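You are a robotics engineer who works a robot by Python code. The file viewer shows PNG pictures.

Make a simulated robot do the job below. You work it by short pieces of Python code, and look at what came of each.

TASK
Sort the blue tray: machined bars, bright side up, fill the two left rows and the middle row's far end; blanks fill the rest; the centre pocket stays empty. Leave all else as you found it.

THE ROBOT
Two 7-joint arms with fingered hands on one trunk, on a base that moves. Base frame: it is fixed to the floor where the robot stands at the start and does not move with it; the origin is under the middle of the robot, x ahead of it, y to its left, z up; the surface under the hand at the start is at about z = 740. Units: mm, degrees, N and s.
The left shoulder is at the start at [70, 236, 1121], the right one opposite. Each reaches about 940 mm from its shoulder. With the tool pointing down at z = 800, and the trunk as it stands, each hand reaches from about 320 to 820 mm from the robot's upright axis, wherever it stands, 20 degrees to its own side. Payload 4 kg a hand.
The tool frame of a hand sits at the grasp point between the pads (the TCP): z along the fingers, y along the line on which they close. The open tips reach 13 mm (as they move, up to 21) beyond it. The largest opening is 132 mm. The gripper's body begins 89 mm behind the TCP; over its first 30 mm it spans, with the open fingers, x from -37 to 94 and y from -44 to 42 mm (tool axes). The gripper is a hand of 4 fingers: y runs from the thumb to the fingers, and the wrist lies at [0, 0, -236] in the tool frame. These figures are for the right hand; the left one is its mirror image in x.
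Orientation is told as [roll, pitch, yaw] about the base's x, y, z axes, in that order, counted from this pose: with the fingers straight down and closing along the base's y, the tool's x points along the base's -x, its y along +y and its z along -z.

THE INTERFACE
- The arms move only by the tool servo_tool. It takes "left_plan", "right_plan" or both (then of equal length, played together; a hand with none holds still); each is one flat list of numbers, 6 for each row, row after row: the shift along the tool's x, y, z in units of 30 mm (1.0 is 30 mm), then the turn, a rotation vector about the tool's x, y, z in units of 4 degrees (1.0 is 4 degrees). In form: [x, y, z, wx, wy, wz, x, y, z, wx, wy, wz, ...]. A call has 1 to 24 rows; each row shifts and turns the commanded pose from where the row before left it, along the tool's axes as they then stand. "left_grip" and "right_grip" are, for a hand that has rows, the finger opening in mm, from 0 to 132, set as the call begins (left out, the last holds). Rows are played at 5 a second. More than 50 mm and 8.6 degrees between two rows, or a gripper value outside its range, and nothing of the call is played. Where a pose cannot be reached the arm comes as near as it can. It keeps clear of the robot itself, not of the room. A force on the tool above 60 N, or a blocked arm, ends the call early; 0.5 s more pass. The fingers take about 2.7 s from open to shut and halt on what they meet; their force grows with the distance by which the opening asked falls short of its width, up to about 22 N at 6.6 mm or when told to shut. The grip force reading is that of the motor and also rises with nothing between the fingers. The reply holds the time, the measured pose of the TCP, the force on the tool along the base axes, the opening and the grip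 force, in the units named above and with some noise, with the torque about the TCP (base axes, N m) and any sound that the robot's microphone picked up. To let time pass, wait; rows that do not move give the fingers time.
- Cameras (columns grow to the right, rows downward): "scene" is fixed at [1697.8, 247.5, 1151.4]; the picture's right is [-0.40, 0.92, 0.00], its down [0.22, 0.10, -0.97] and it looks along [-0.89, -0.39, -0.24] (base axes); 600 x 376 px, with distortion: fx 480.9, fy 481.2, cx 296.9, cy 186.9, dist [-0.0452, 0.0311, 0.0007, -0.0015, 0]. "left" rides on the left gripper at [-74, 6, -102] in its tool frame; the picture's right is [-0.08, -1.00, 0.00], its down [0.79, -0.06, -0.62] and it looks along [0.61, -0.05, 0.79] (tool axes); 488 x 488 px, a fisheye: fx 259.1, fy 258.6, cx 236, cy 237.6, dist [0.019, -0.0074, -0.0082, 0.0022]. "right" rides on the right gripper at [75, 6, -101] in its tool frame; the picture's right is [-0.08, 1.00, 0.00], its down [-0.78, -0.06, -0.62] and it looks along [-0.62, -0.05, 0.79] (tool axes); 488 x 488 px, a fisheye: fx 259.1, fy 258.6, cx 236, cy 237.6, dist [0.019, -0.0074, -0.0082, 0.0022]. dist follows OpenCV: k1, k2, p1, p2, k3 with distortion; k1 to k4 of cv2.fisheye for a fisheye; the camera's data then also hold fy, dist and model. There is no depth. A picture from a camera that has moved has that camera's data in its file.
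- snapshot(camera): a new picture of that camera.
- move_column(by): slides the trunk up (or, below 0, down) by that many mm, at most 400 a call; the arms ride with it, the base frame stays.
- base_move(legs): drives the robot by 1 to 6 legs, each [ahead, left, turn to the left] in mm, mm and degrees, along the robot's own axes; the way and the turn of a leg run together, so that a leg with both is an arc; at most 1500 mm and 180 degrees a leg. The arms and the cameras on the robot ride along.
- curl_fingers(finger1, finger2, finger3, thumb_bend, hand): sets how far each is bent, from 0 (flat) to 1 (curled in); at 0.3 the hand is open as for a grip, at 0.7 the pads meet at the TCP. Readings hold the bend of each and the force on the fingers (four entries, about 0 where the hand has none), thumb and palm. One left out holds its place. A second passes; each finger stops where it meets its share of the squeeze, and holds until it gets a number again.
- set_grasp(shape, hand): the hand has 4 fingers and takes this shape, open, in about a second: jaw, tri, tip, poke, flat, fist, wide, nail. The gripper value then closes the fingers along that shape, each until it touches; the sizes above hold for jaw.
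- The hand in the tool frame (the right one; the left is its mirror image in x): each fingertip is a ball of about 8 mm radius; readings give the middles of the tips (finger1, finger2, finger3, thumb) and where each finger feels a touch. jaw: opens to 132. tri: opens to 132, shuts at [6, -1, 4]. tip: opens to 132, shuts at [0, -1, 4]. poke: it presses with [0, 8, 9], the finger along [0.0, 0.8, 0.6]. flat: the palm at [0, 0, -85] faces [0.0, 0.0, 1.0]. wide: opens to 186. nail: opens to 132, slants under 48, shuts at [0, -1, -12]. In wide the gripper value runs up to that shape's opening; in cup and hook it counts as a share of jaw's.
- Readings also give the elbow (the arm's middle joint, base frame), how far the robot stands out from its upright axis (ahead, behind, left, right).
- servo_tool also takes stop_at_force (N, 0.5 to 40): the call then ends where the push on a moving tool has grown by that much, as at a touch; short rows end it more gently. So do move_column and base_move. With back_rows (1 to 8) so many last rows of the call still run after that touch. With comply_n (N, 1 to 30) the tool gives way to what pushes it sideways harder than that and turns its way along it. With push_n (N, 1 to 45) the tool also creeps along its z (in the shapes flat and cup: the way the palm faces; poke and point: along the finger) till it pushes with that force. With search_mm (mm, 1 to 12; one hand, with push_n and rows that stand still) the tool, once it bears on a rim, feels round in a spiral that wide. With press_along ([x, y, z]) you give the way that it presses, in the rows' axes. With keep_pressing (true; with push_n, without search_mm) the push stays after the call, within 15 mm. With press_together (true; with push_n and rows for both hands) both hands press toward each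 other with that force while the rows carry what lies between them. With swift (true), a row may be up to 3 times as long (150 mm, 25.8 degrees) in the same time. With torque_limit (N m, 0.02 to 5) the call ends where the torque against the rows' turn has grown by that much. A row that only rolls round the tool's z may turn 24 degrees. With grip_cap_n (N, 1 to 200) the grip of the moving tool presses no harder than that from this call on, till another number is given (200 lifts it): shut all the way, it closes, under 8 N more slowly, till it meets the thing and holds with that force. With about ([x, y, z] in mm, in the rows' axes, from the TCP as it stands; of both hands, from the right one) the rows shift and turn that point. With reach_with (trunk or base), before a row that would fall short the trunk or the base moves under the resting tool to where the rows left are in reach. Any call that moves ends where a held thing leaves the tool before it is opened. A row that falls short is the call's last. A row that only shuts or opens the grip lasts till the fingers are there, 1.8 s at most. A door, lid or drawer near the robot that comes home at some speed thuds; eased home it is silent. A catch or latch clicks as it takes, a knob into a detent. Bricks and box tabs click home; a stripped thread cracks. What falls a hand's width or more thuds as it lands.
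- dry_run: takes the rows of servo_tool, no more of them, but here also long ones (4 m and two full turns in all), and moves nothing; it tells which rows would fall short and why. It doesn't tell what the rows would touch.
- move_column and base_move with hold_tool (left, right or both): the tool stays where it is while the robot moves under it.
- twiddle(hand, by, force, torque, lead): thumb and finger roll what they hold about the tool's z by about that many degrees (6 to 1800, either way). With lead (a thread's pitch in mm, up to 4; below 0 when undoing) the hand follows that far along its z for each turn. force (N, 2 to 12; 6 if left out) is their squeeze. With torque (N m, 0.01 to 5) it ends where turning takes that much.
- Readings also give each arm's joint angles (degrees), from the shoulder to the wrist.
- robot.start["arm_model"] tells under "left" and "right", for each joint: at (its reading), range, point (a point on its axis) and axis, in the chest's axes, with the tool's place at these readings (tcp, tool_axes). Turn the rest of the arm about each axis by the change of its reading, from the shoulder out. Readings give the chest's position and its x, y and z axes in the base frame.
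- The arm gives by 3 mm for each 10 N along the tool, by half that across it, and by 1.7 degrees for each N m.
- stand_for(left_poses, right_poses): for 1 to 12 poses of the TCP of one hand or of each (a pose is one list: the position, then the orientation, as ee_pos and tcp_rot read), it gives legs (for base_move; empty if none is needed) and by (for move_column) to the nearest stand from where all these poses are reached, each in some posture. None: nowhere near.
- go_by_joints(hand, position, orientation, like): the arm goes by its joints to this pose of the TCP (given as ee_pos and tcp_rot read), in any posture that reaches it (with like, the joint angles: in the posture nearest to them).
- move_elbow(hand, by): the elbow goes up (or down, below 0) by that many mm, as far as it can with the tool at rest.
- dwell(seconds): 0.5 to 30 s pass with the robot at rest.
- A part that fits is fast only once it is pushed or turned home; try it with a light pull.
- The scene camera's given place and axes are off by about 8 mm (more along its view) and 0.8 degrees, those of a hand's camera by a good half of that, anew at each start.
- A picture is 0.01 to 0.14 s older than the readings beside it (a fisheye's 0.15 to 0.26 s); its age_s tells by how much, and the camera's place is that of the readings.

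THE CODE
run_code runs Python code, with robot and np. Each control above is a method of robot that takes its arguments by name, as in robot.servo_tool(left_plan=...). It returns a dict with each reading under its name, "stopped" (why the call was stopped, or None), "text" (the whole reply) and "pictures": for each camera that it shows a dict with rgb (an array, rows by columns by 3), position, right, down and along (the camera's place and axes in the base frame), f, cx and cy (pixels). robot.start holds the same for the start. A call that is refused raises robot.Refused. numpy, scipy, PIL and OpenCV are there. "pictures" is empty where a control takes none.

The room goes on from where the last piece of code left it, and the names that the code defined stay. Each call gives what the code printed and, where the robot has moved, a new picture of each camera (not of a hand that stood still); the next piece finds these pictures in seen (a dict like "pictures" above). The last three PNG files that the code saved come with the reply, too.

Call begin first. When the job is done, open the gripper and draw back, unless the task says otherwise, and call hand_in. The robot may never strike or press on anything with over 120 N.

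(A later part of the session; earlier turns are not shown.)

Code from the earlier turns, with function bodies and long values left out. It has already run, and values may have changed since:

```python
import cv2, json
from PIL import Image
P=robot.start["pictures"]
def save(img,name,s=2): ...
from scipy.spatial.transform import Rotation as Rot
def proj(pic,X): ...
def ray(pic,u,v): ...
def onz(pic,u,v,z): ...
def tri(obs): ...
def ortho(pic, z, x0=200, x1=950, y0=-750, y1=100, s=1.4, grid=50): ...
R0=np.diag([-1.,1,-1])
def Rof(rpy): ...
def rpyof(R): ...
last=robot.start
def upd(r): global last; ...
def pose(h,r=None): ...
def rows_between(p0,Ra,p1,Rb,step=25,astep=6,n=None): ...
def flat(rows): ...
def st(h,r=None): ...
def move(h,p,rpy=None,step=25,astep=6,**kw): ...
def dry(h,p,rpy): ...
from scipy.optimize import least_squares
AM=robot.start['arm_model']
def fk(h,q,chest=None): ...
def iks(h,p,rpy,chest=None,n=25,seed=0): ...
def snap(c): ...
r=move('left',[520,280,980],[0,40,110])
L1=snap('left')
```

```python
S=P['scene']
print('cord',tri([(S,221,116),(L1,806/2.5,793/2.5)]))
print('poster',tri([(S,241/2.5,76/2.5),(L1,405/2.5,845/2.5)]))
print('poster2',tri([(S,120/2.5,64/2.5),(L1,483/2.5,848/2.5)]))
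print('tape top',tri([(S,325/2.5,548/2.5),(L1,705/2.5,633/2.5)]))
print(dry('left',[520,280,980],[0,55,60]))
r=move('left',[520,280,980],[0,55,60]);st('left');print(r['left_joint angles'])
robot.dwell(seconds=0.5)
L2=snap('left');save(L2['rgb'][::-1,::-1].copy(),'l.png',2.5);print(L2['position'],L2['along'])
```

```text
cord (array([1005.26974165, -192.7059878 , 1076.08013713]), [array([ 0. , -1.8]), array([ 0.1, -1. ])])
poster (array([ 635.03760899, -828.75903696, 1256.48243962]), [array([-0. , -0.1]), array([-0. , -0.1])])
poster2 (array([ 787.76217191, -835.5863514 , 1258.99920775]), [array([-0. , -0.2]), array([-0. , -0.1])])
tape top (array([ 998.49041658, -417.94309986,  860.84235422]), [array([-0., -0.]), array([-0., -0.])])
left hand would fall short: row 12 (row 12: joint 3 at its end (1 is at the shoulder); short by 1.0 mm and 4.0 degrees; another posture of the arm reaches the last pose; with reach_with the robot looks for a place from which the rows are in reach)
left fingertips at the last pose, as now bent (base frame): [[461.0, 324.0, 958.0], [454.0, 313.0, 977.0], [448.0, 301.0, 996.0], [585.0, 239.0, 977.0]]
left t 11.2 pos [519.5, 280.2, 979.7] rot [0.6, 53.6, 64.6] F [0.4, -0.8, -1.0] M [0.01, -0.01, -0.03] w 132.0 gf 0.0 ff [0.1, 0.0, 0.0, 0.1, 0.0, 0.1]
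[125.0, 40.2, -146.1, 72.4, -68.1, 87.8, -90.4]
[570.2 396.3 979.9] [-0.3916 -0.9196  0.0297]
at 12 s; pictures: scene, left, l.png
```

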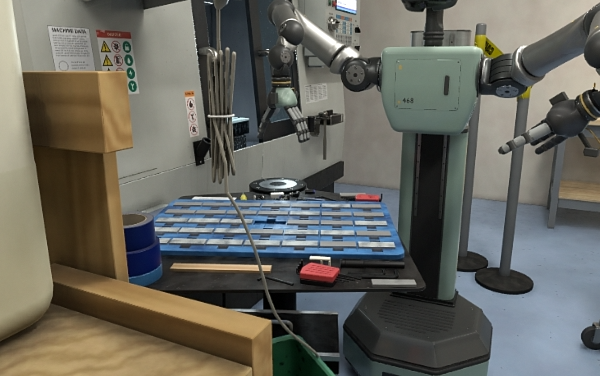

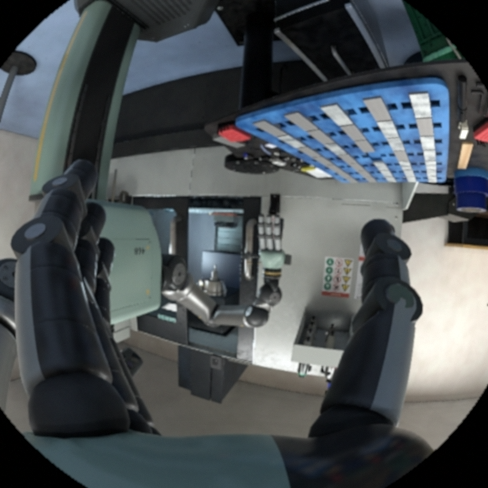

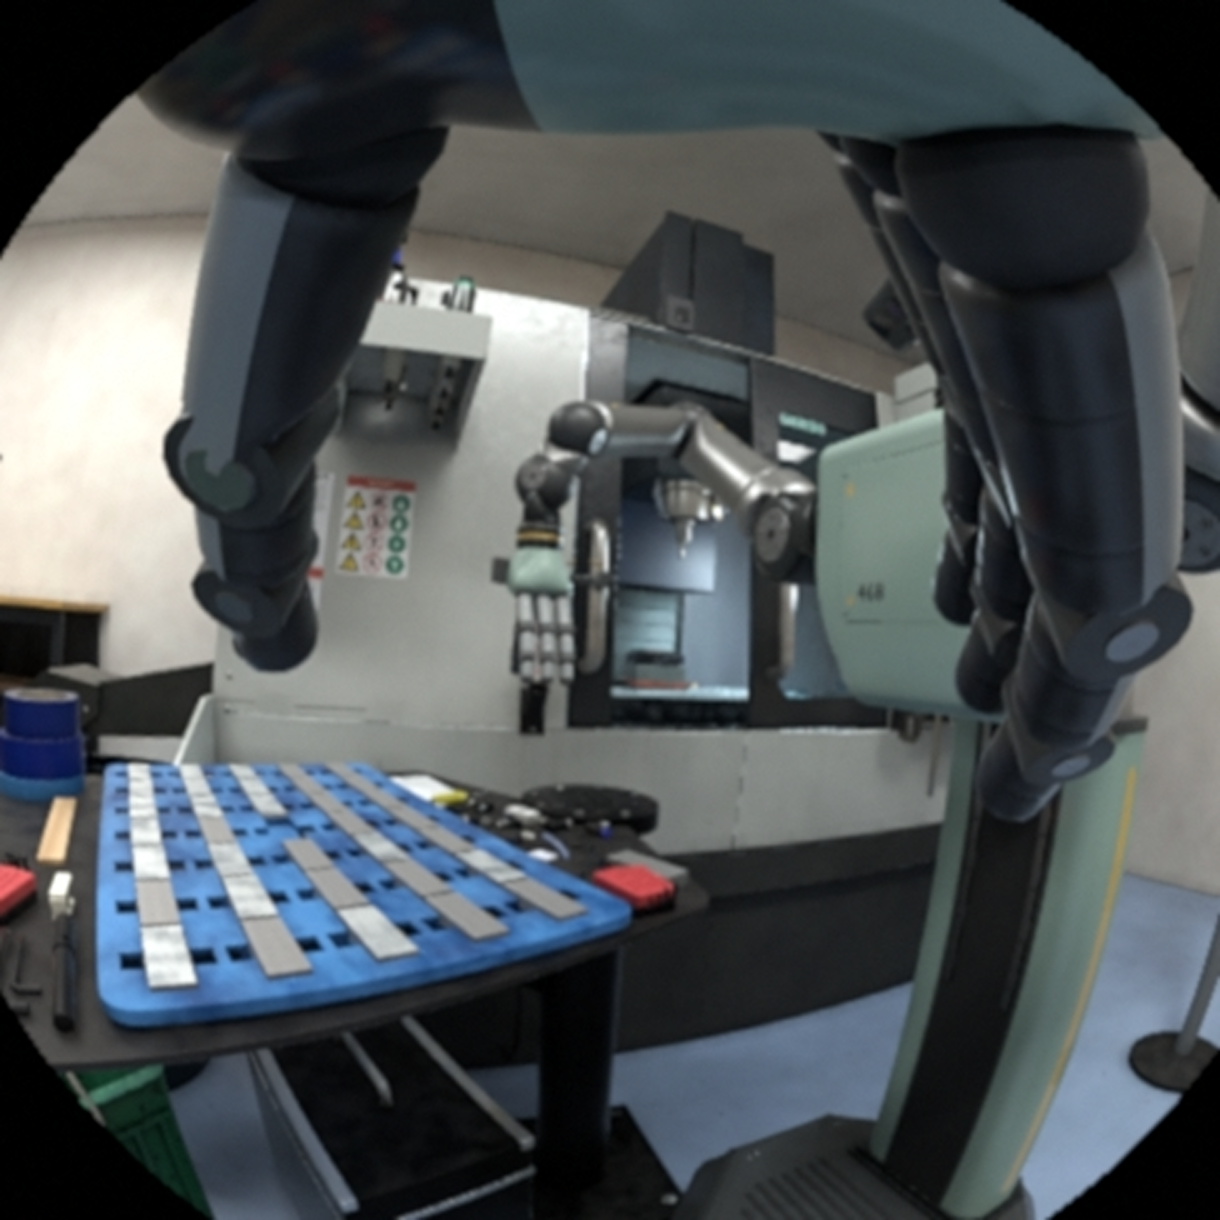

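```python
r=move('left',[500,300,950],[0,0,109.4]);st('left');print(r['left_joint angles'])
for q in iks('right',np.array([520,-300,950.]),[0,0,-70.6],n=10): print(np.round(q),np.round(fk('right',q)[2][3]))
```

```text
left t 14.5 pos [500.1, 298.0, 949.3] rot [0.0, 0.0, 109.1] F [-0.3, 0.4, -0.4] M [0.0, 0.02, 0.03] w 132.0 gf 0.1 ff [0.0, 0.0, 0.0, 0.0, 0.0, 0.0]
[136.9, 45.6, -129.8, 108.3, -77.1, 28.2, -16.2]
[ 136.   42. -133.  103.  -74.   30.  123.] [ 274. -451. 1305.]
at 14 s; pictures: scene, left
```

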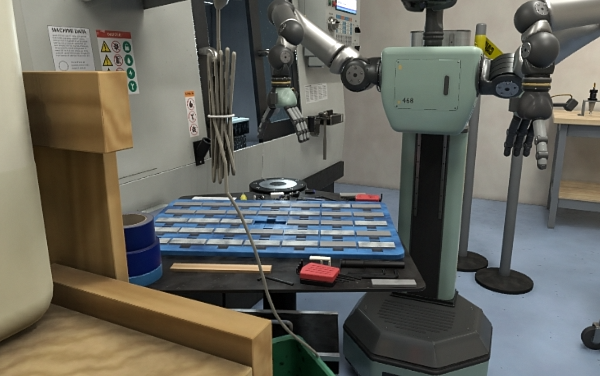

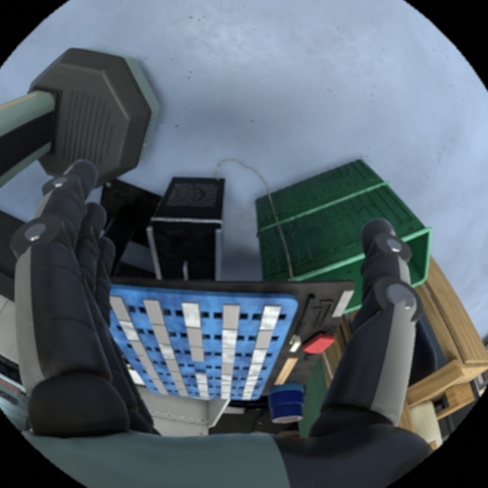

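```python
qa=np.array(last['right_joint angles']);qb=np.array([136,42,-133,103,-74,30,123.])
for t in np.linspace(0,1,7):
    a,b,pts=fk('right',qa+(qb-qa)*t);print(np.round(a),np.round(pts[3]),np.round(pts[5]))
```

```text
[ 361. -395.  942.] [ 103. -514. 1329.] [ 361. -395. 1178.]
[ 364. -409.  920.] [  51. -561. 1246.] [ 341. -469. 1148.]
[ 388. -365.  888.] [  66. -582. 1159.] [ 361. -480. 1093.]
[ 421. -292.  873.] [ 134. -578. 1110.] [ 413. -436. 1060.]
[ 448. -234.  873.] [ 218. -551. 1124.] [ 468. -367. 1068.]
[ 479. -230.  889.] [ 275. -507. 1198.] [ 505. -313. 1109.]
[ 521. -299.  947.] [ 276. -451. 1303.] [ 522. -300. 1184.]
at 14 s; pictures: none, as the robot has not moved
```

```python
r=upd(robot.go_by_joints(hand='right',position=[520,-300,950],orientation=[0,0,-70.6],like=list(qb)));st('right');print(r['right_joint angles'],r['chest position'])
r=upd(robot.set_grasp(shape='tip',hand='right'));print(r['right_fingertips'],r['right_bend'],r['right_gripper_width'])
robot.dwell(seconds=0.5)
R1=snap('right');save(R1['rgb'],'r.png',2.5)
```

```text
right t 20.8 pos [519.1, -299.1, 950.1] rot [0.0, 0.1, -70.6] F [0.2, 1.5, 0.0] M [-0.01, -0.05, 0.02] w 132.0 gf 0.0 ff [0.1, 0.0, 0.0, 0.0, 0.0, 0.0]
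[136.3, 43.1, -131.5, 104.0, -75.7, 29.3, 123.2] [3.7, -0.2, 1119.4]
[[23.0, 102.0, -11.0], [-0.6, 74.0, 5.1], [-24.0, 102.0, -10.9], [0.2, -76.6, 4.4]] [0.01, 0.3, 0.01, 0.26] 132.1
at 22 s; pictures: scene, right, r.png
```

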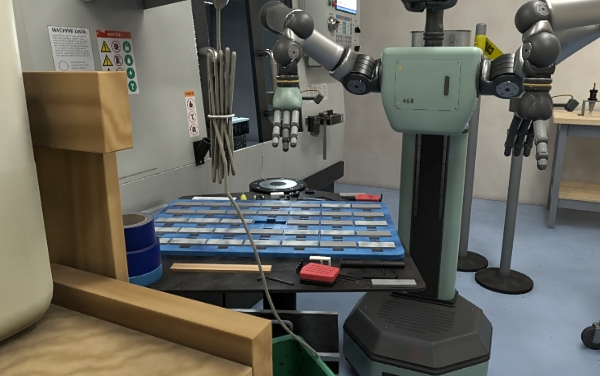

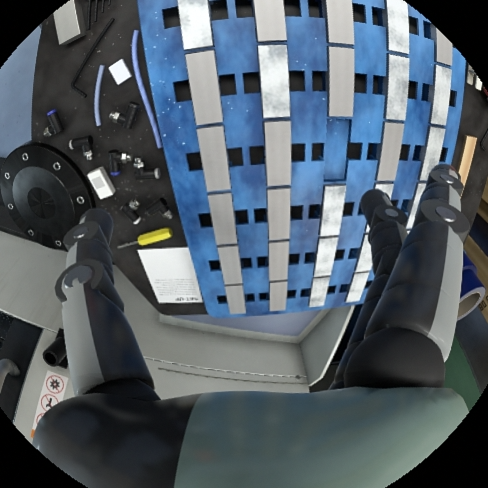

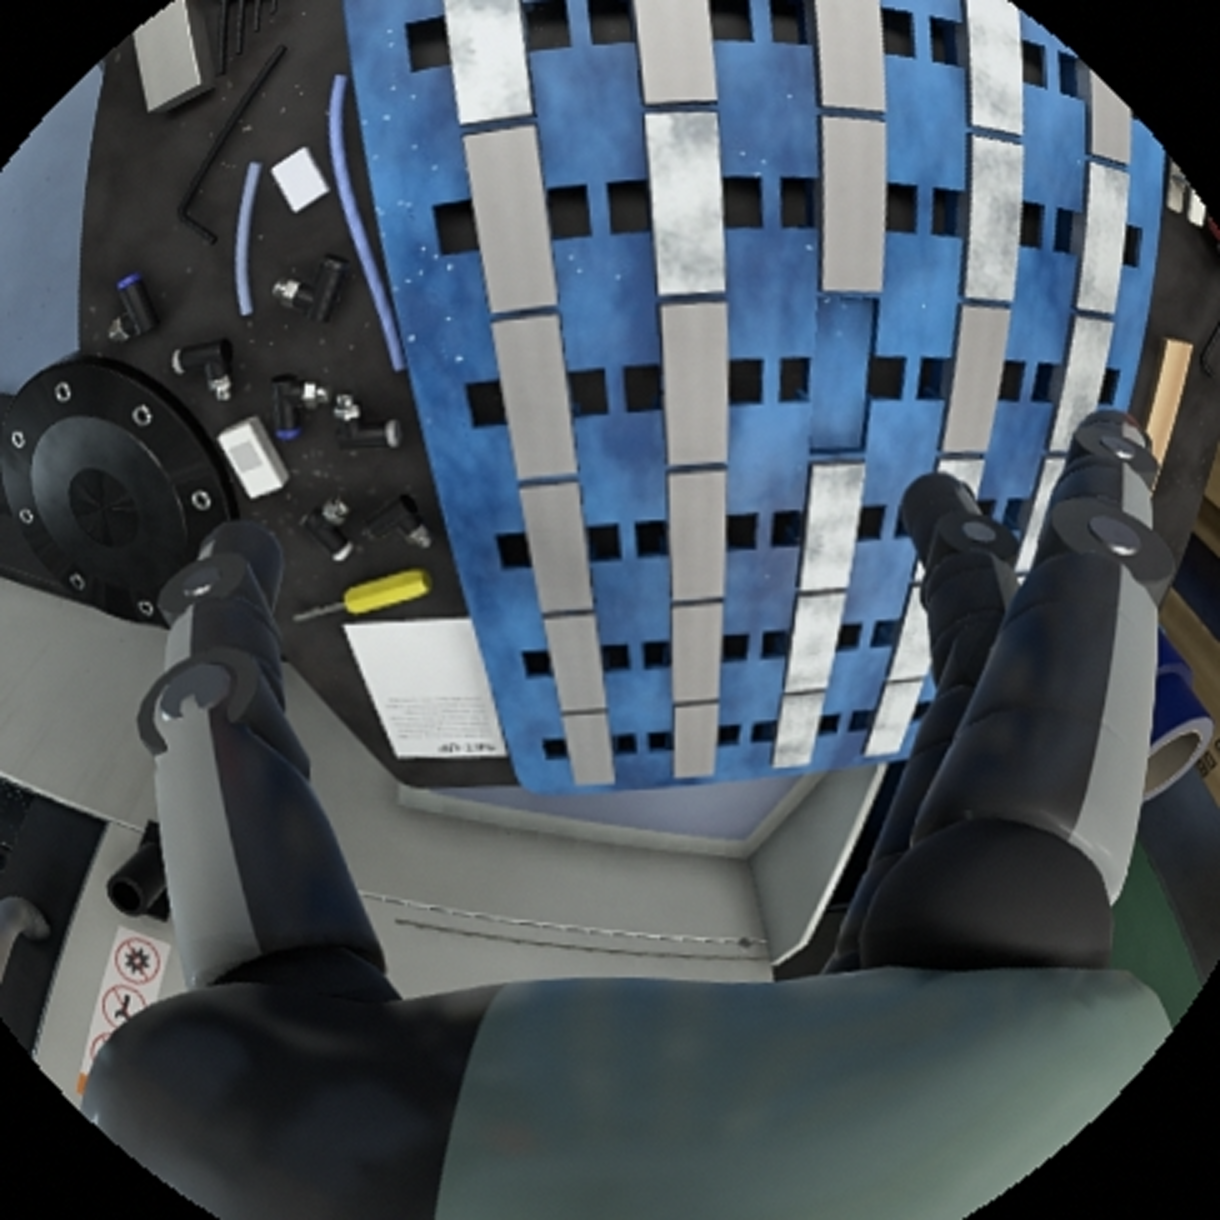

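```python
print(dry('right',[450,-540,830],[0,0,-70.6]))
r=move('right',[450,-540,830],[0,0,-70.6]);st('right');print(r['right_joint angles'],r['right_elbow'])
robot.dwell(seconds=0.5)
R2=snap('right')
def orthoR(pic,c,z,ang,w,h,s):
    # up = direction ang (deg), centre c
    up=np.array([np.cos(np.radians(ang)),np.sin(np.radians(ang))]);rt=np.array([up[1],-up[0]])
    jj,ii=np.meshgrid(np.arange(int(w*s)),np.arange(int(h*s)))
    XY=np.array(c[:2])+((jj/s-w/2)[...,None])*rt+((h/2-ii/s)[...,None])*up
    uv=proj(pic,np.concatenate([XY,np.full(ii.shape+(1,),float(z))],-1)).astype(np.float32)
    return cv2.remap(pic['rgb'],uv[...,0],uv[...,1],cv2.INTER_CUBIC)
Image.fromarray(orthoR(R2,(470,-585),741,-70.6,180,180,6)).save('sheet.png')
```

```text
every row is in reach
right fingertips at the last pose, as now bent (base frame): [[539.0, -485.0, 841.0], [521.0, -516.0, 825.0], [555.0, -529.0, 841.0], [379.0, -566.0, 827.0]]
right t 25.7 pos [450.0, -539.7, 830.2] rot [0.0, 0.1, -70.6] F [0.6, 0.0, 0.0] M [0.0, -0.05, -0.01] w 132.1 gf 0.0 ff [0.0, 0.1, 0.1, 0.1, 0.0, 0.1]
[134.8, 74.6, -141.1, 94.5, -81.7, 10.2, 86.3] [167.4, -565.2, 1179.6]
at 26 s; pictures: scene, right, sheet.png
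```

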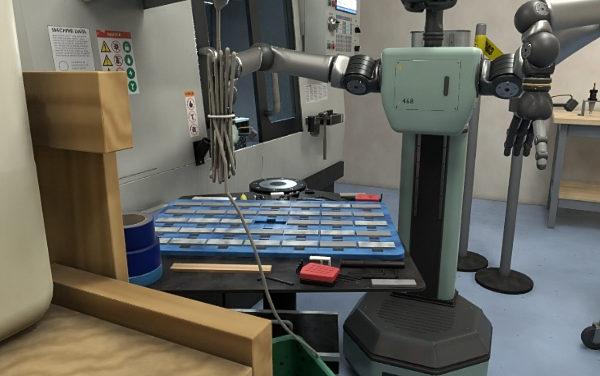

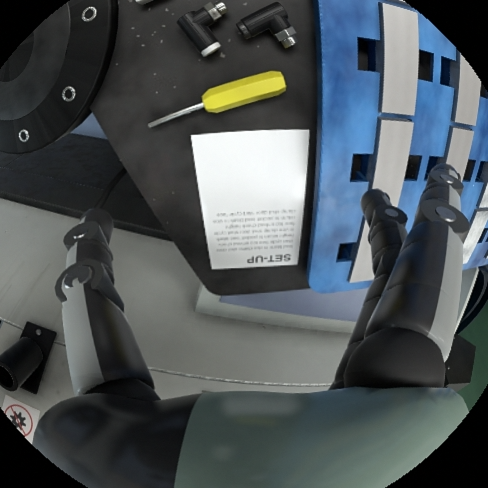

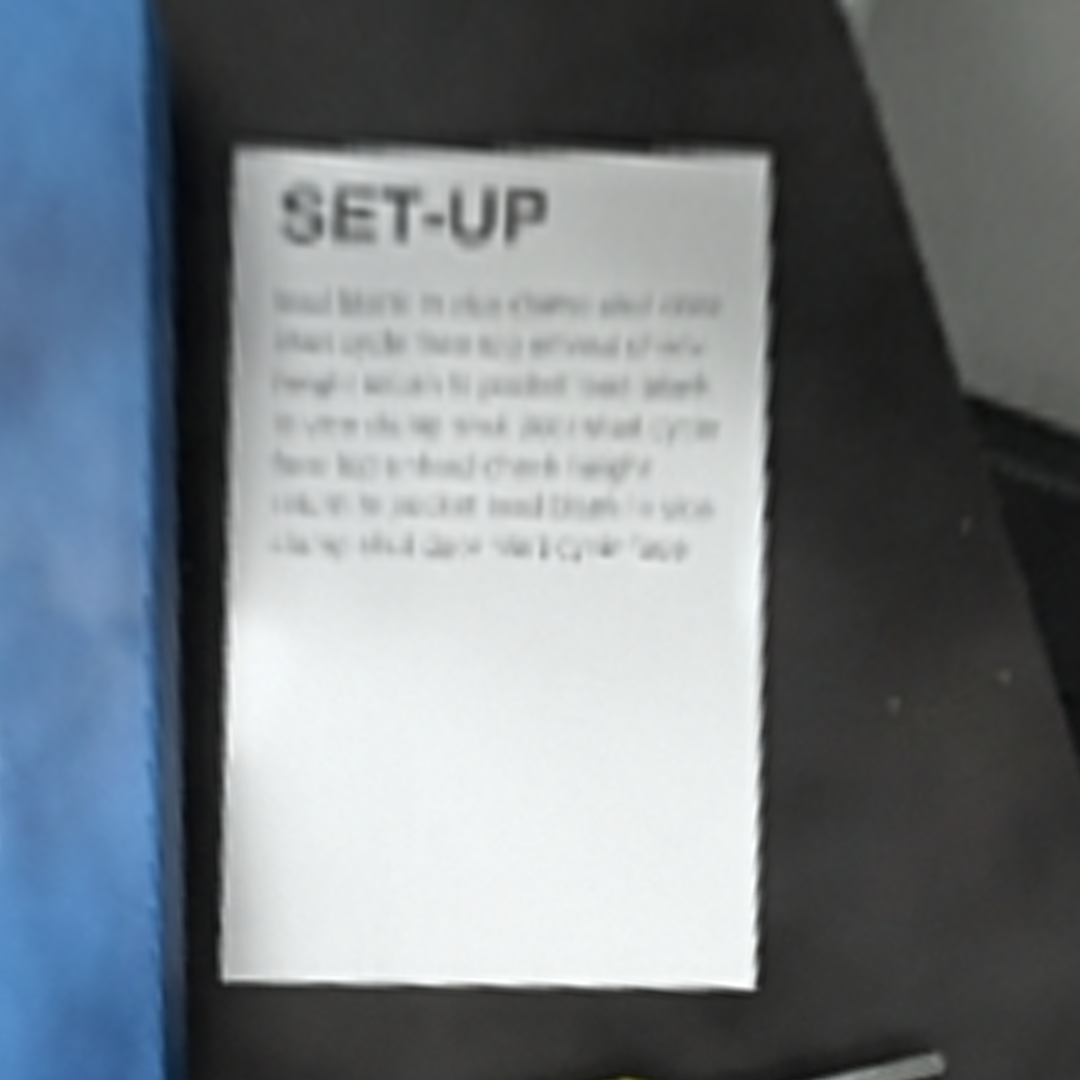

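```python
shots=[]
def shot(h):
    upd(robot.dwell(seconds=0.5))
    r=robot.snapshot(camera=h);pic=dict(r['pictures'][h]);pic['h']=h
    src=r if (h+'_ee_pos') in r else last
    pic['tp'],pic['tR']=pose(h,src);shots.append(pic);return pic
r=move('right',[635,-295,830],[0,0,-70.6]);
r=move('right',[635,-295,800],[0,0,-70.6]);st('right');print(r['right_joint angles'],r['right_elbow'])
a=shot('right');save(a['rgb'],'r.png',2.5)
Image.fromarray(orthoR(a,(635,-295),760,-70.6,200,200,5)).save('o.png')
print(a['tR'].T@(a['position']-a['tp']))
```

```text
right t 30.8 pos [634.6, -295.0, 800.1] rot [-0.1, 0.0, -70.6] F [-0.8, -0.1, -0.5] M [-0.01, -0.03, 0.01] w 132.1 gf 0.0 ff [0.0, 0.1, 0.0, 0.0, 0.0, 0.1]
[107.9, 31.3, -126.8, 73.3, -67.8, 22.3, 112.2] [371.6, -391.1, 1198.9]
[  74.72164132    3.18194091 -101.93979385]
at 31 s; pictures: scene, right, r.png, o.png
```

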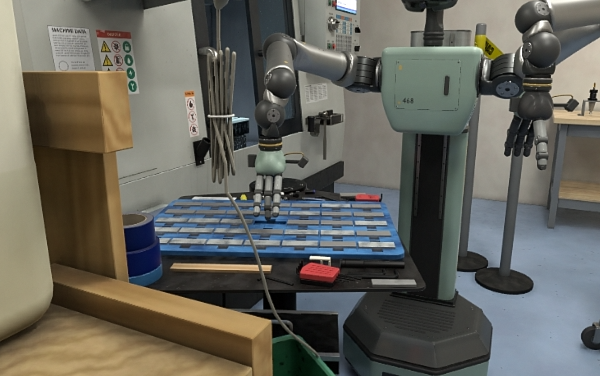

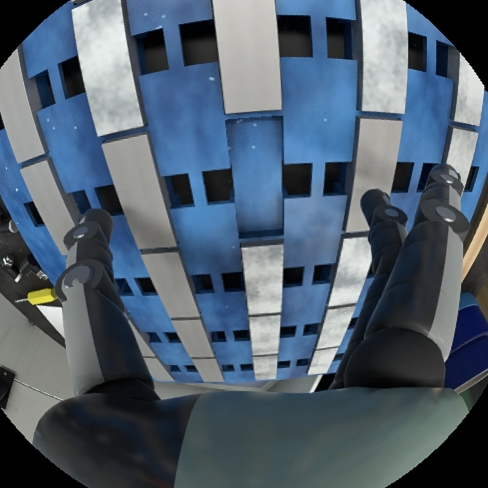

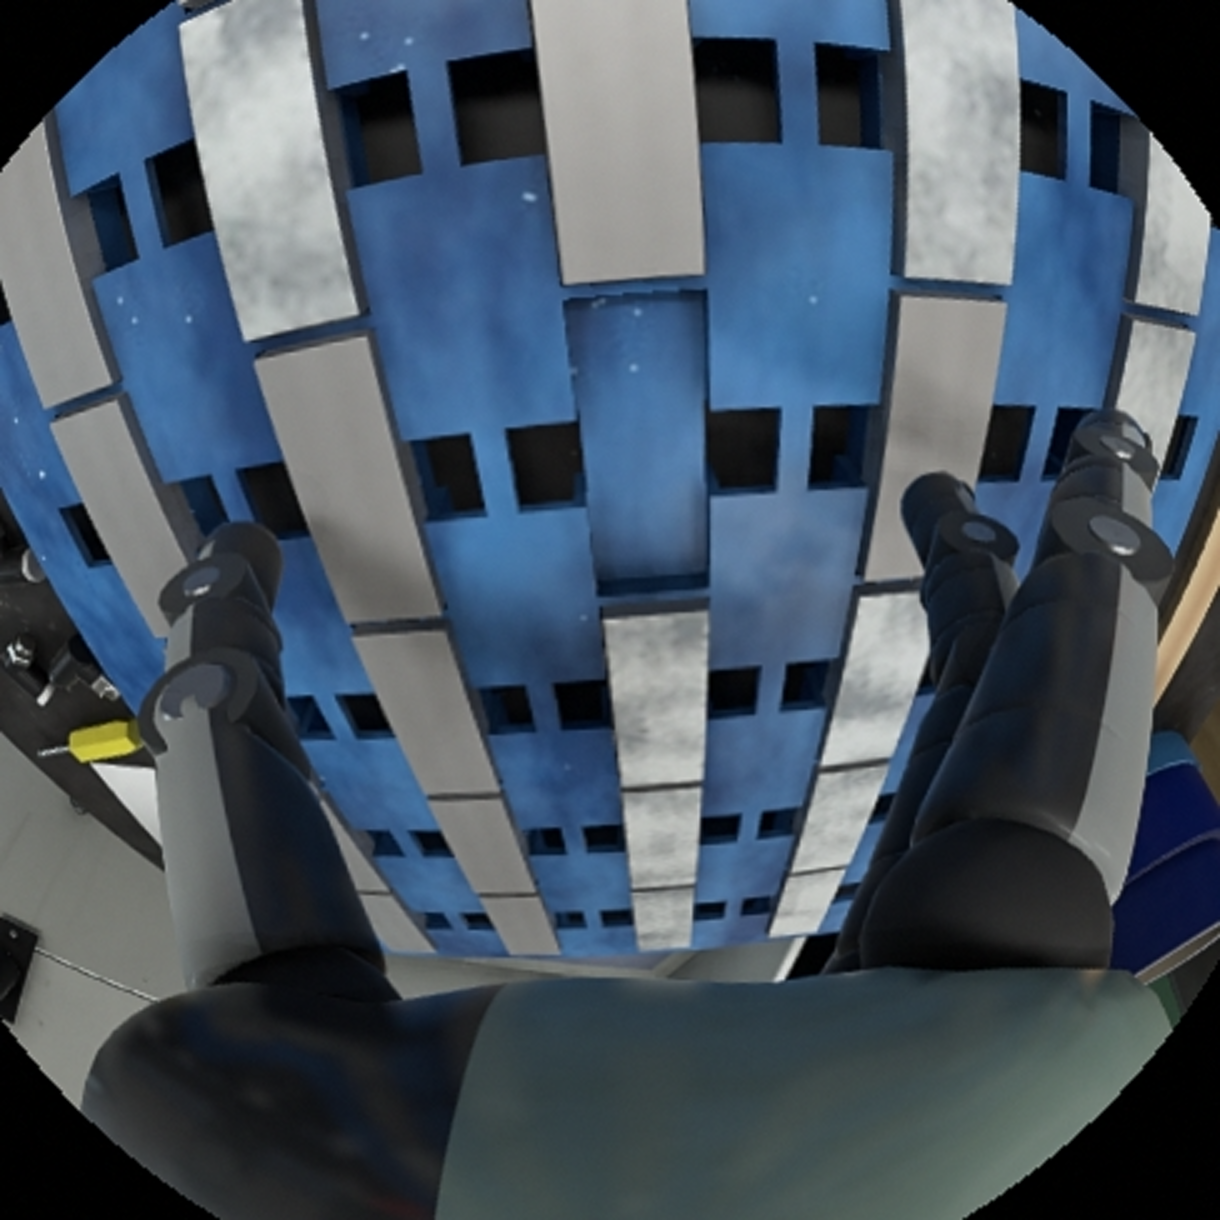

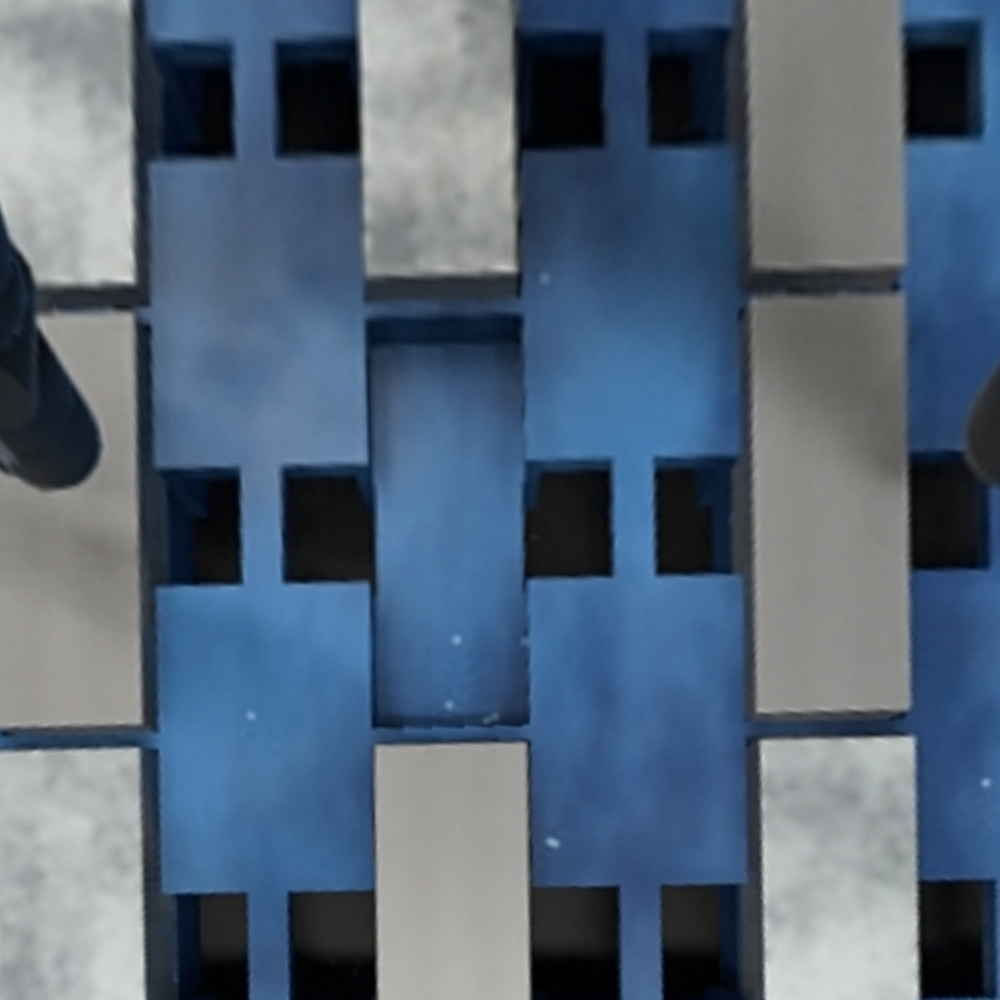

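```python
for p,yaw in [((635,-295,850),-70.6),((600,-250,810),-25),((600,-250,810),19.4),((620,-280,800),109.4),((600,-220,860),109.4),((560,-150,800),109.4),((560,-150,810),19.4),((560,-150,800),-70.6),((680,-130,800),-70.6)]:
    r=move('right',p,[0,0,yaw],astep=8);a=shot('right')
    print(np.round(a['tp'],1),last['right_tcp_rot'],np.round(a['tR'].T@(a['position']-a['tp']),1),np.round(a['tR'].T@a['along'],4),last['right_joint angles'],last['chest position'])
ims=[s['rgb'] for s in shots[1:10]]
Image.fromarray(np.vstack([np.hstack(ims[i:i+3]) for i in (0,3,6)])).save('m.png')
```

```text
[ 634.7 -297.   849.6] [0.0, 0.2, -70.6] [  75.9    5.1 -100.2] [-0.6164 -0.0508  0.7859] [113.4, 31.0, -127.5, 74.0, -71.3, 25.9, 111.4] [3.7, 1.2, 1120.2]
[ 599.4 -248.3  811. ] [-0.1, 0.0, -25.0] [  75.4    5.1 -100.9] [-0.6136 -0.048   0.7882] [112.5, 31.1, -128.1, 86.2, -65.2, 20.6, 78.3] [3.6, 1.3, 1120.2]
[ 601.  -251.7  808.8] [0.1, -0.1, 19.0] [  75.7    7.2 -101.2] [-0.6148 -0.0473  0.7873] [112.5, 31.2, -128.2, 86.0, -65.0, 20.7, 33.7] [4.1, 0.8, 1119.8]
[ 619.4 -278.9  800.6] [0.2, 0.3, 109.5] [  74.3    5.5 -100.5] [-0.6155 -0.0461  0.7867] [109.8, 31.6, -127.4, 79.1, -66.8, 21.0, -63.3] [3.5, 0.2, 1116.8]
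[ 598.9 -220.4  860.6] [0.1, -0.1, 109.6] [  73.9    5.1 -100.7] [-0.6161 -0.0495  0.7861] [114.9, 29.4, -122.0, 85.6, -72.4, 22.9, -55.9] [3.4, 0.5, 1116.8]
[ 561.3 -148.2  799.2] [-0.4, -0.3, 109.6] [  75.1    6.3 -102.1] [-0.6117 -0.0478  0.7897] [108.3, 25.6, -119.2, 94.2, -67.3, 14.5, -42.2] [3.5, 0.5, 1119.6]
[ 558.4 -151.8  811.9] [-0.2, 0.2, 19.2] [ 72.6   7.5 -99.7] [-0.6146 -0.0489  0.7873] [107.7, 26.2, -115.8, 93.6, -71.5, 14.5, 47.0] [4.0, 0.2, 1119.5]
[ 562.2 -149.7  798.8] [0.4, -0.3, -70.4] [  75.7    4.9 -100.3] [-0.6145 -0.047   0.7875] [105.5, 26.4, -114.8, 93.3, -71.4, 12.2, 136.3] [4.1, 0.1, 1119.9]
[ 679.8 -128.2  799.8] [-0.4, 0.2, -70.8] [ 75.2   4.5 -99.9] [-0.6163 -0.0477  0.7861] [100.9, 6.2, -122.5, 50.4, -72.0, 28.3, 116.5] [5.4, 1.5, 1120.0]
at 52 s; pictures: scene, right, m.png
```

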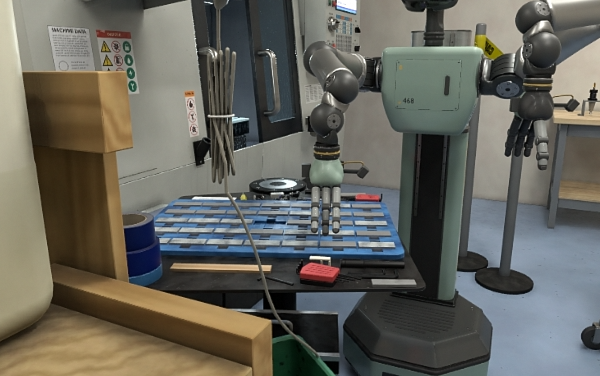

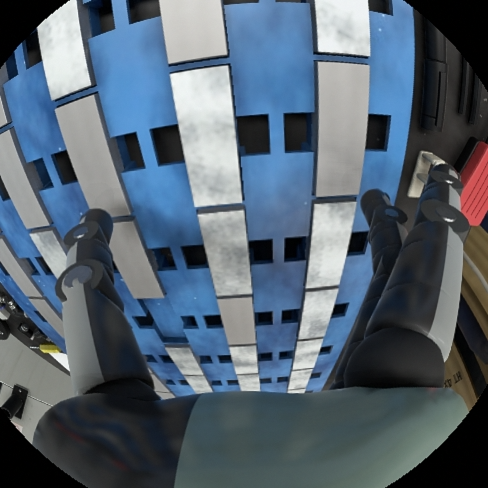

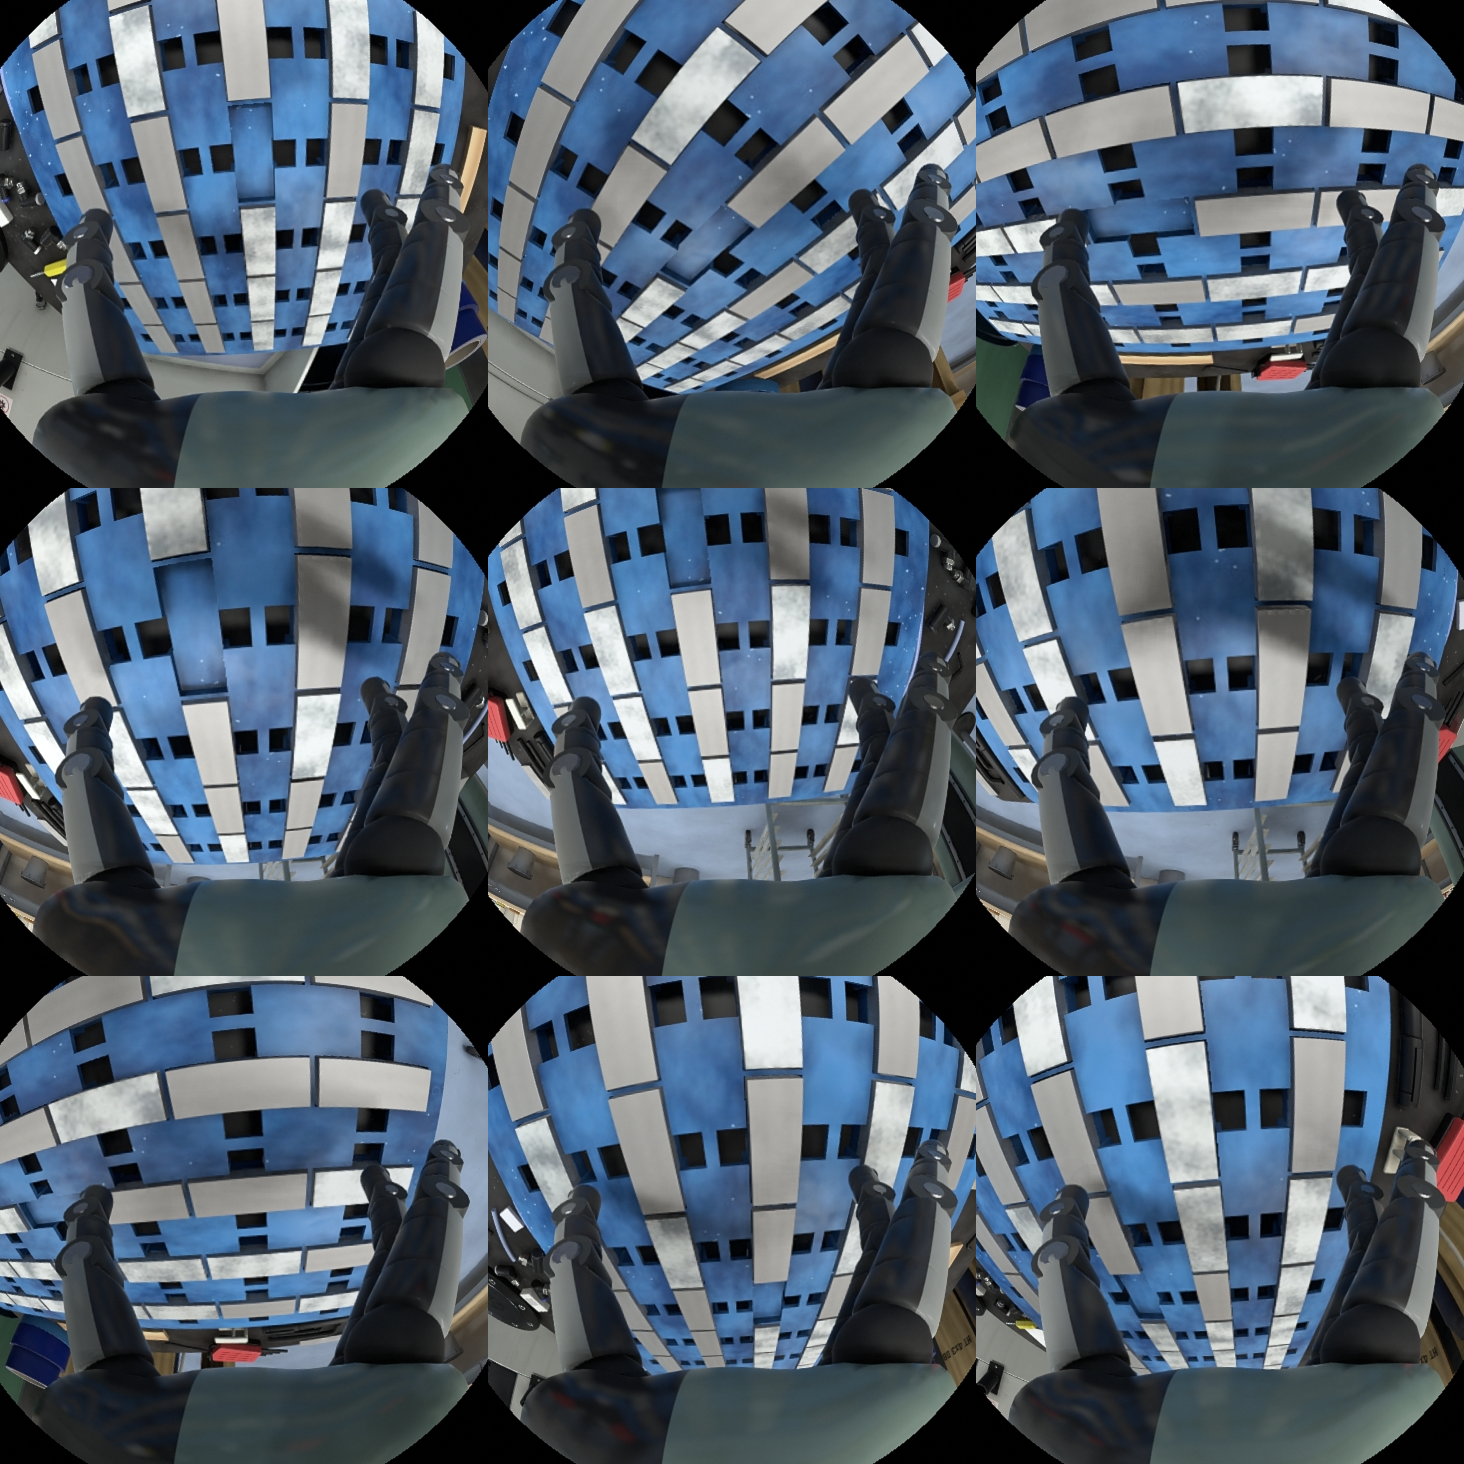

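```python
A=[];B=[];C=[];J=[]
for i in range(12):
    r=robot.snapshot(camera='right');p=r['pictures']['right']
    A.append(r['right_ee_pos']+r['right_tcp_rot']);B.append(np.r_[p['position'],p['along']]);C.append(r['chest position']);J.append(r['right_joint angles'])
np.set_printoptions(suppress=True,precision=3,linewidth=160)
for X in (A,B,C,J): X=np.array(X);print(X.mean(0),X.std(0))
print(r['clock']);print(np.array(A)[:5],np.array(B)[:5])
A=[];B=[]
for i in range(6):
    r=upd(robot.servo_tool(right_plan=[0]*6));p=r['pictures'].get('right')
    A.append(r['right_ee_pos']+r['right_tcp_rot']); 
    if p: B.append(np.r_[p['position'],p['along']])
print(np.array(A),np.array(B));print(r['text'])
```

```text
Traceback (most recent call last):
  File "code13", line 5, in <module>
    A.append(r['right_ee_pos']+r['right_tcp_rot']);B.append(np.r_[p['position'],p['along']]);C.append(r['chest position']);J.append(r['right_joint angles'])
             ~^^^^^^^^^^^^^^^^
KeyError: 'right_ee_pos'
at 52 s; pictures: none, as the robot has not moved
```

```python
np.set_printoptions(suppress=True,precision=3,linewidth=160)
A=[];B=[];C=[];J=[]
for i in range(10):
    r=upd(robot.dwell(seconds=0.5));p=robot.snapshot(camera='right')['pictures']['right']
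    A.append(r['right_ee_pos']+r['right_tcp_rot']);B.append(np.r_[p['position'],p['along']]);C.append(r['chest position']);J.append(r['right_joint angles'])
for X in (A,B,C,J): X=np.array(X);print(X.mean(0),X.std(0))
print(r['clock']);print(np.array(A)[:5],np.array(B)[:5])
A=[];B=[]
for i in range(6):
    r=upd(robot.servo_tool(right_plan=[0]*6));p=r['pictures'].get('right')
    A.append(r['right_ee_pos']+r['right_tcp_rot']); 
    if p: B.append(np.r_[p['position'],p['along']])
print(np.array(A),np.array(B));print(r['text'])
```

```text
[ 678.51 -128.9   799.69   -0.4     0.26  -70.8 ] [0.03  0.    0.03  0.    0.049 0.   ]
[660.07  -56.1   899.89    0.152  -0.597  -0.788] [0.046 0.    0.03  0.    0.    0.   ]
[   5.3     1.21 1120.  ] [0.   0.03 0.  ]
[ 100.9    6.2 -122.5   50.4  -72.    28.2  116.5] [0. 0. 0. 0. 0. 0. 0.]
57.5
[[ 678.5 -128.9  799.6   -0.4    0.3  -70.8]
 [ 678.5 -128.9  799.7   -0.4    0.3  -70.8]
 [ 678.6 -128.9  799.7   -0.4    0.3  -70.8]
 [ 678.5 -128.9  799.7   -0.4    0.3  -70.8]
 [ 678.5 -128.9  799.7   -0.4    0.2  -70.8]] [[660.1   -56.1   899.8     0.152  -0.597  -0.788]
 [660.1   -56.1   899.9     0.152  -0.597  -0.788]
 [660.1   -56.1   899.9     0.152  -0.597  -0.788]
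 [660.    -56.1   899.9     0.152  -0.597  -0.788]
 [660.    -56.1   899.9     0.152  -0.597  -0.788]]
[[ 678.6 -128.5  799.5   -0.4    0.3  -70.8]
 [ 678.7 -128.6  799.7   -0.4    0.3  -70.8]
 [ 678.8 -128.5  799.6   -0.4    0.3  -70.8]
 [ 678.7 -128.5  799.6   -0.4    0.2  -70.8]
 [ 678.7 -128.4  799.6   -0.4    0.3  -70.8]
 [ 678.7 -128.4  799.6   -0.4    0.3  -70.8]] []
clock: 59.9
left_ee_pos: [500.9, 299.6, 949.3]
left_tcp_rot: [0.1, 0.1, 109.0]
left_contact_force: [1.0, -0.9, -0.1]
left_mean force: [0.01, -0.37, 0.26]
left_moment: [0.0, 0.01, 0.0]
left_gripper_width: 132.0
left_gripper_force: 0.1
left_shape: jaw
left_bend: [0.3, 0.3, 0.3, 0.3]
left_finger forces: [0.1, 0.0, 0.2, 0.0, 0.0, 0.1]
left_fingertips: [[-23.0, 74.1, 5.5], [0.2, 73.9, 5.1], [22.8, 73.5, 4.9], [-0.1, -75.9, 4.7]]
left_joint angles: [137.2, 45.7, -129.9, 108.6, -77.0, 28.3, -16.2]
left_elbow: [260.4, 467.0, 1295.1]
right_ee_pos: [678.7, -128.4, 799.6]
right_tcp_rot: [-0.4, 0.3, -70.8]
right_contact_force: [0.1, -0.5, -0.2]
right_mean force: [0.2, 0.14, 0.28]
right_moment: [0.0, -0.02, -0.03]
right_gripper_width: 132.1
right_gripper_force: 0.2
right_shape: tip
right_bend: [0.01, 0.3, 0.01, 0.26]
right_finger forces: [0.1, 0.0, 0.1, 0.0, 0.0, 0.1]
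right_fingertips: [[23.0, 102.0, -11.0], [-0.6, 74.0, 5.1], [-24.0, 102.0, -10.9], [0.2, -75.6, 3.5]]
right_joint angles: [101.0, 6.5, -122.3, 51.0, -72.0, 27.9, 116.7]
right_elbow: [414.1, -248.7, 1170.9]
right joints allow a turn about the tool's z of: [60.0, -310.0]
trunk travel left (down, up): [-600.0, 340.0]
robot x, y, heading: [3.1, 0.3, -0.0]
stands out: [795.0, 288.0, 552.0, 332.0]
chest position: [5.3, 1.2, 1120.0]
chest axes: [[1.0, 0.0, -0.0041], [0.0, 1.0, -0.0009], [0.0041, 0.0009, 1.0]]
at 60 s; pictures: scene
```

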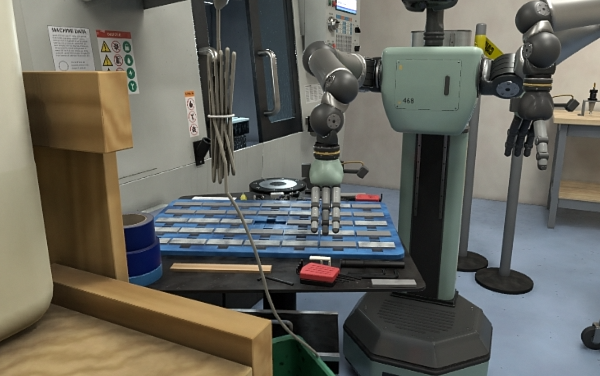

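```python
def settle(h,tol=0.15,mx=8):
    p0=pose(h)[0];n=0
    for i in range(mx):
        r=upd(robot.dwell(seconds=0.5));p=pose(h)[0]
        n=n+1 if np.linalg.norm(p-p0)<tol else 0
        p0=p
        if n>=2 or (n>=1 and i>=2):break
    return i+1
def shot(h):
    n=settle(h,0.2)
    pic=dict(robot.snapshot(camera=h)['pictures'][h]);pic['h']=h
    pic['tp'],pic['tR']=pose(h);pic['tips']=np.array(last[h+'_fingertips']);pic['n']=n;shots.append(pic);return pic
old=shots;shots=[]
for p,yaw in [((680,-130,800),-70.6),((560,-150,800),-70.6),((470,-200,800),-70.6),((560,-150,810),19.4),((560,-150,800),109.4),((600,-220,860),109.4),((620,-280,800),109.4),((600,-250,810),19.4),((600,-250,810),-25),((635,-295,860),-70.6),((635,-295,795),-70.6),((710,-275,800),-70.6)]:
    r=move('right',p,[0,0,yaw],astep=8);a=shot('right')
    print(a['n'],np.round(a['tp'],1),last['right_tcp_rot'],np.round(a['tR'].T@(a['position']-a['tp']),1),np.round(a['tR'].T@a['along'],4))
```

```text
2 [ 680.4 -129.9  800.3] [0.0, 0.2, -70.4] [  74.     4.  -100.8] [-0.615 -0.047  0.787]
3 [ 559.7 -152.1  799.7] [0.3, -0.2, -70.6] [  75.9    5.  -100.3] [-0.615 -0.05   0.787]
2 [ 469.5 -198.8  800.1] [-0.1, -0.2, -70.7] [ 74.9   6.1 -99.4] [-0.617 -0.049  0.786]
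3 [ 560.2 -150.9  809.2] [0.1, 0.2, 19.3] [ 73.2   6.8 -99.2] [-0.616 -0.051  0.786]
3 [ 560.  -149.1  799. ] [0.0, 0.1, 109.4] [  74.5    7.2 -100.3] [-0.618 -0.049  0.785]
3 [ 600.6 -219.7  860.3] [0.0, 0.1, 109.4] [  74.7    7.2 -100.1] [-0.616 -0.048  0.786]
3 [ 621.5 -280.   799.8] [0.0, 0.1, 109.4] [ 73.7   6.4 -99.7] [-0.617 -0.048  0.786]
2 [ 598.5 -249.5  811.9] [0.5, -0.2, 19.7] [ 75.2   4.9 -98.3] [-0.616 -0.048  0.786]
3 [ 599.8 -251.6  808.5] [-0.1, 0.0, -25.1] [  75.8    6.6 -100.4] [-0.615 -0.05   0.787]
2 [ 635.1 -295.7  859.5] [-0.1, 0.2, -70.5] [  76.3    5.3 -101.2] [-0.616 -0.048  0.786]
3 [ 637.  -292.8  794.2] [0.3, -0.2, -70.9] [  74.8    2.7 -101.6] [-0.617 -0.047  0.786]
2 [ 709.1 -273.5  801.8] [-0.1, -0.1, -70.5] [  74.4    4.3 -100.1] [-0.614 -0.049  0.788]
at 97 s; pictures: scene, right
```

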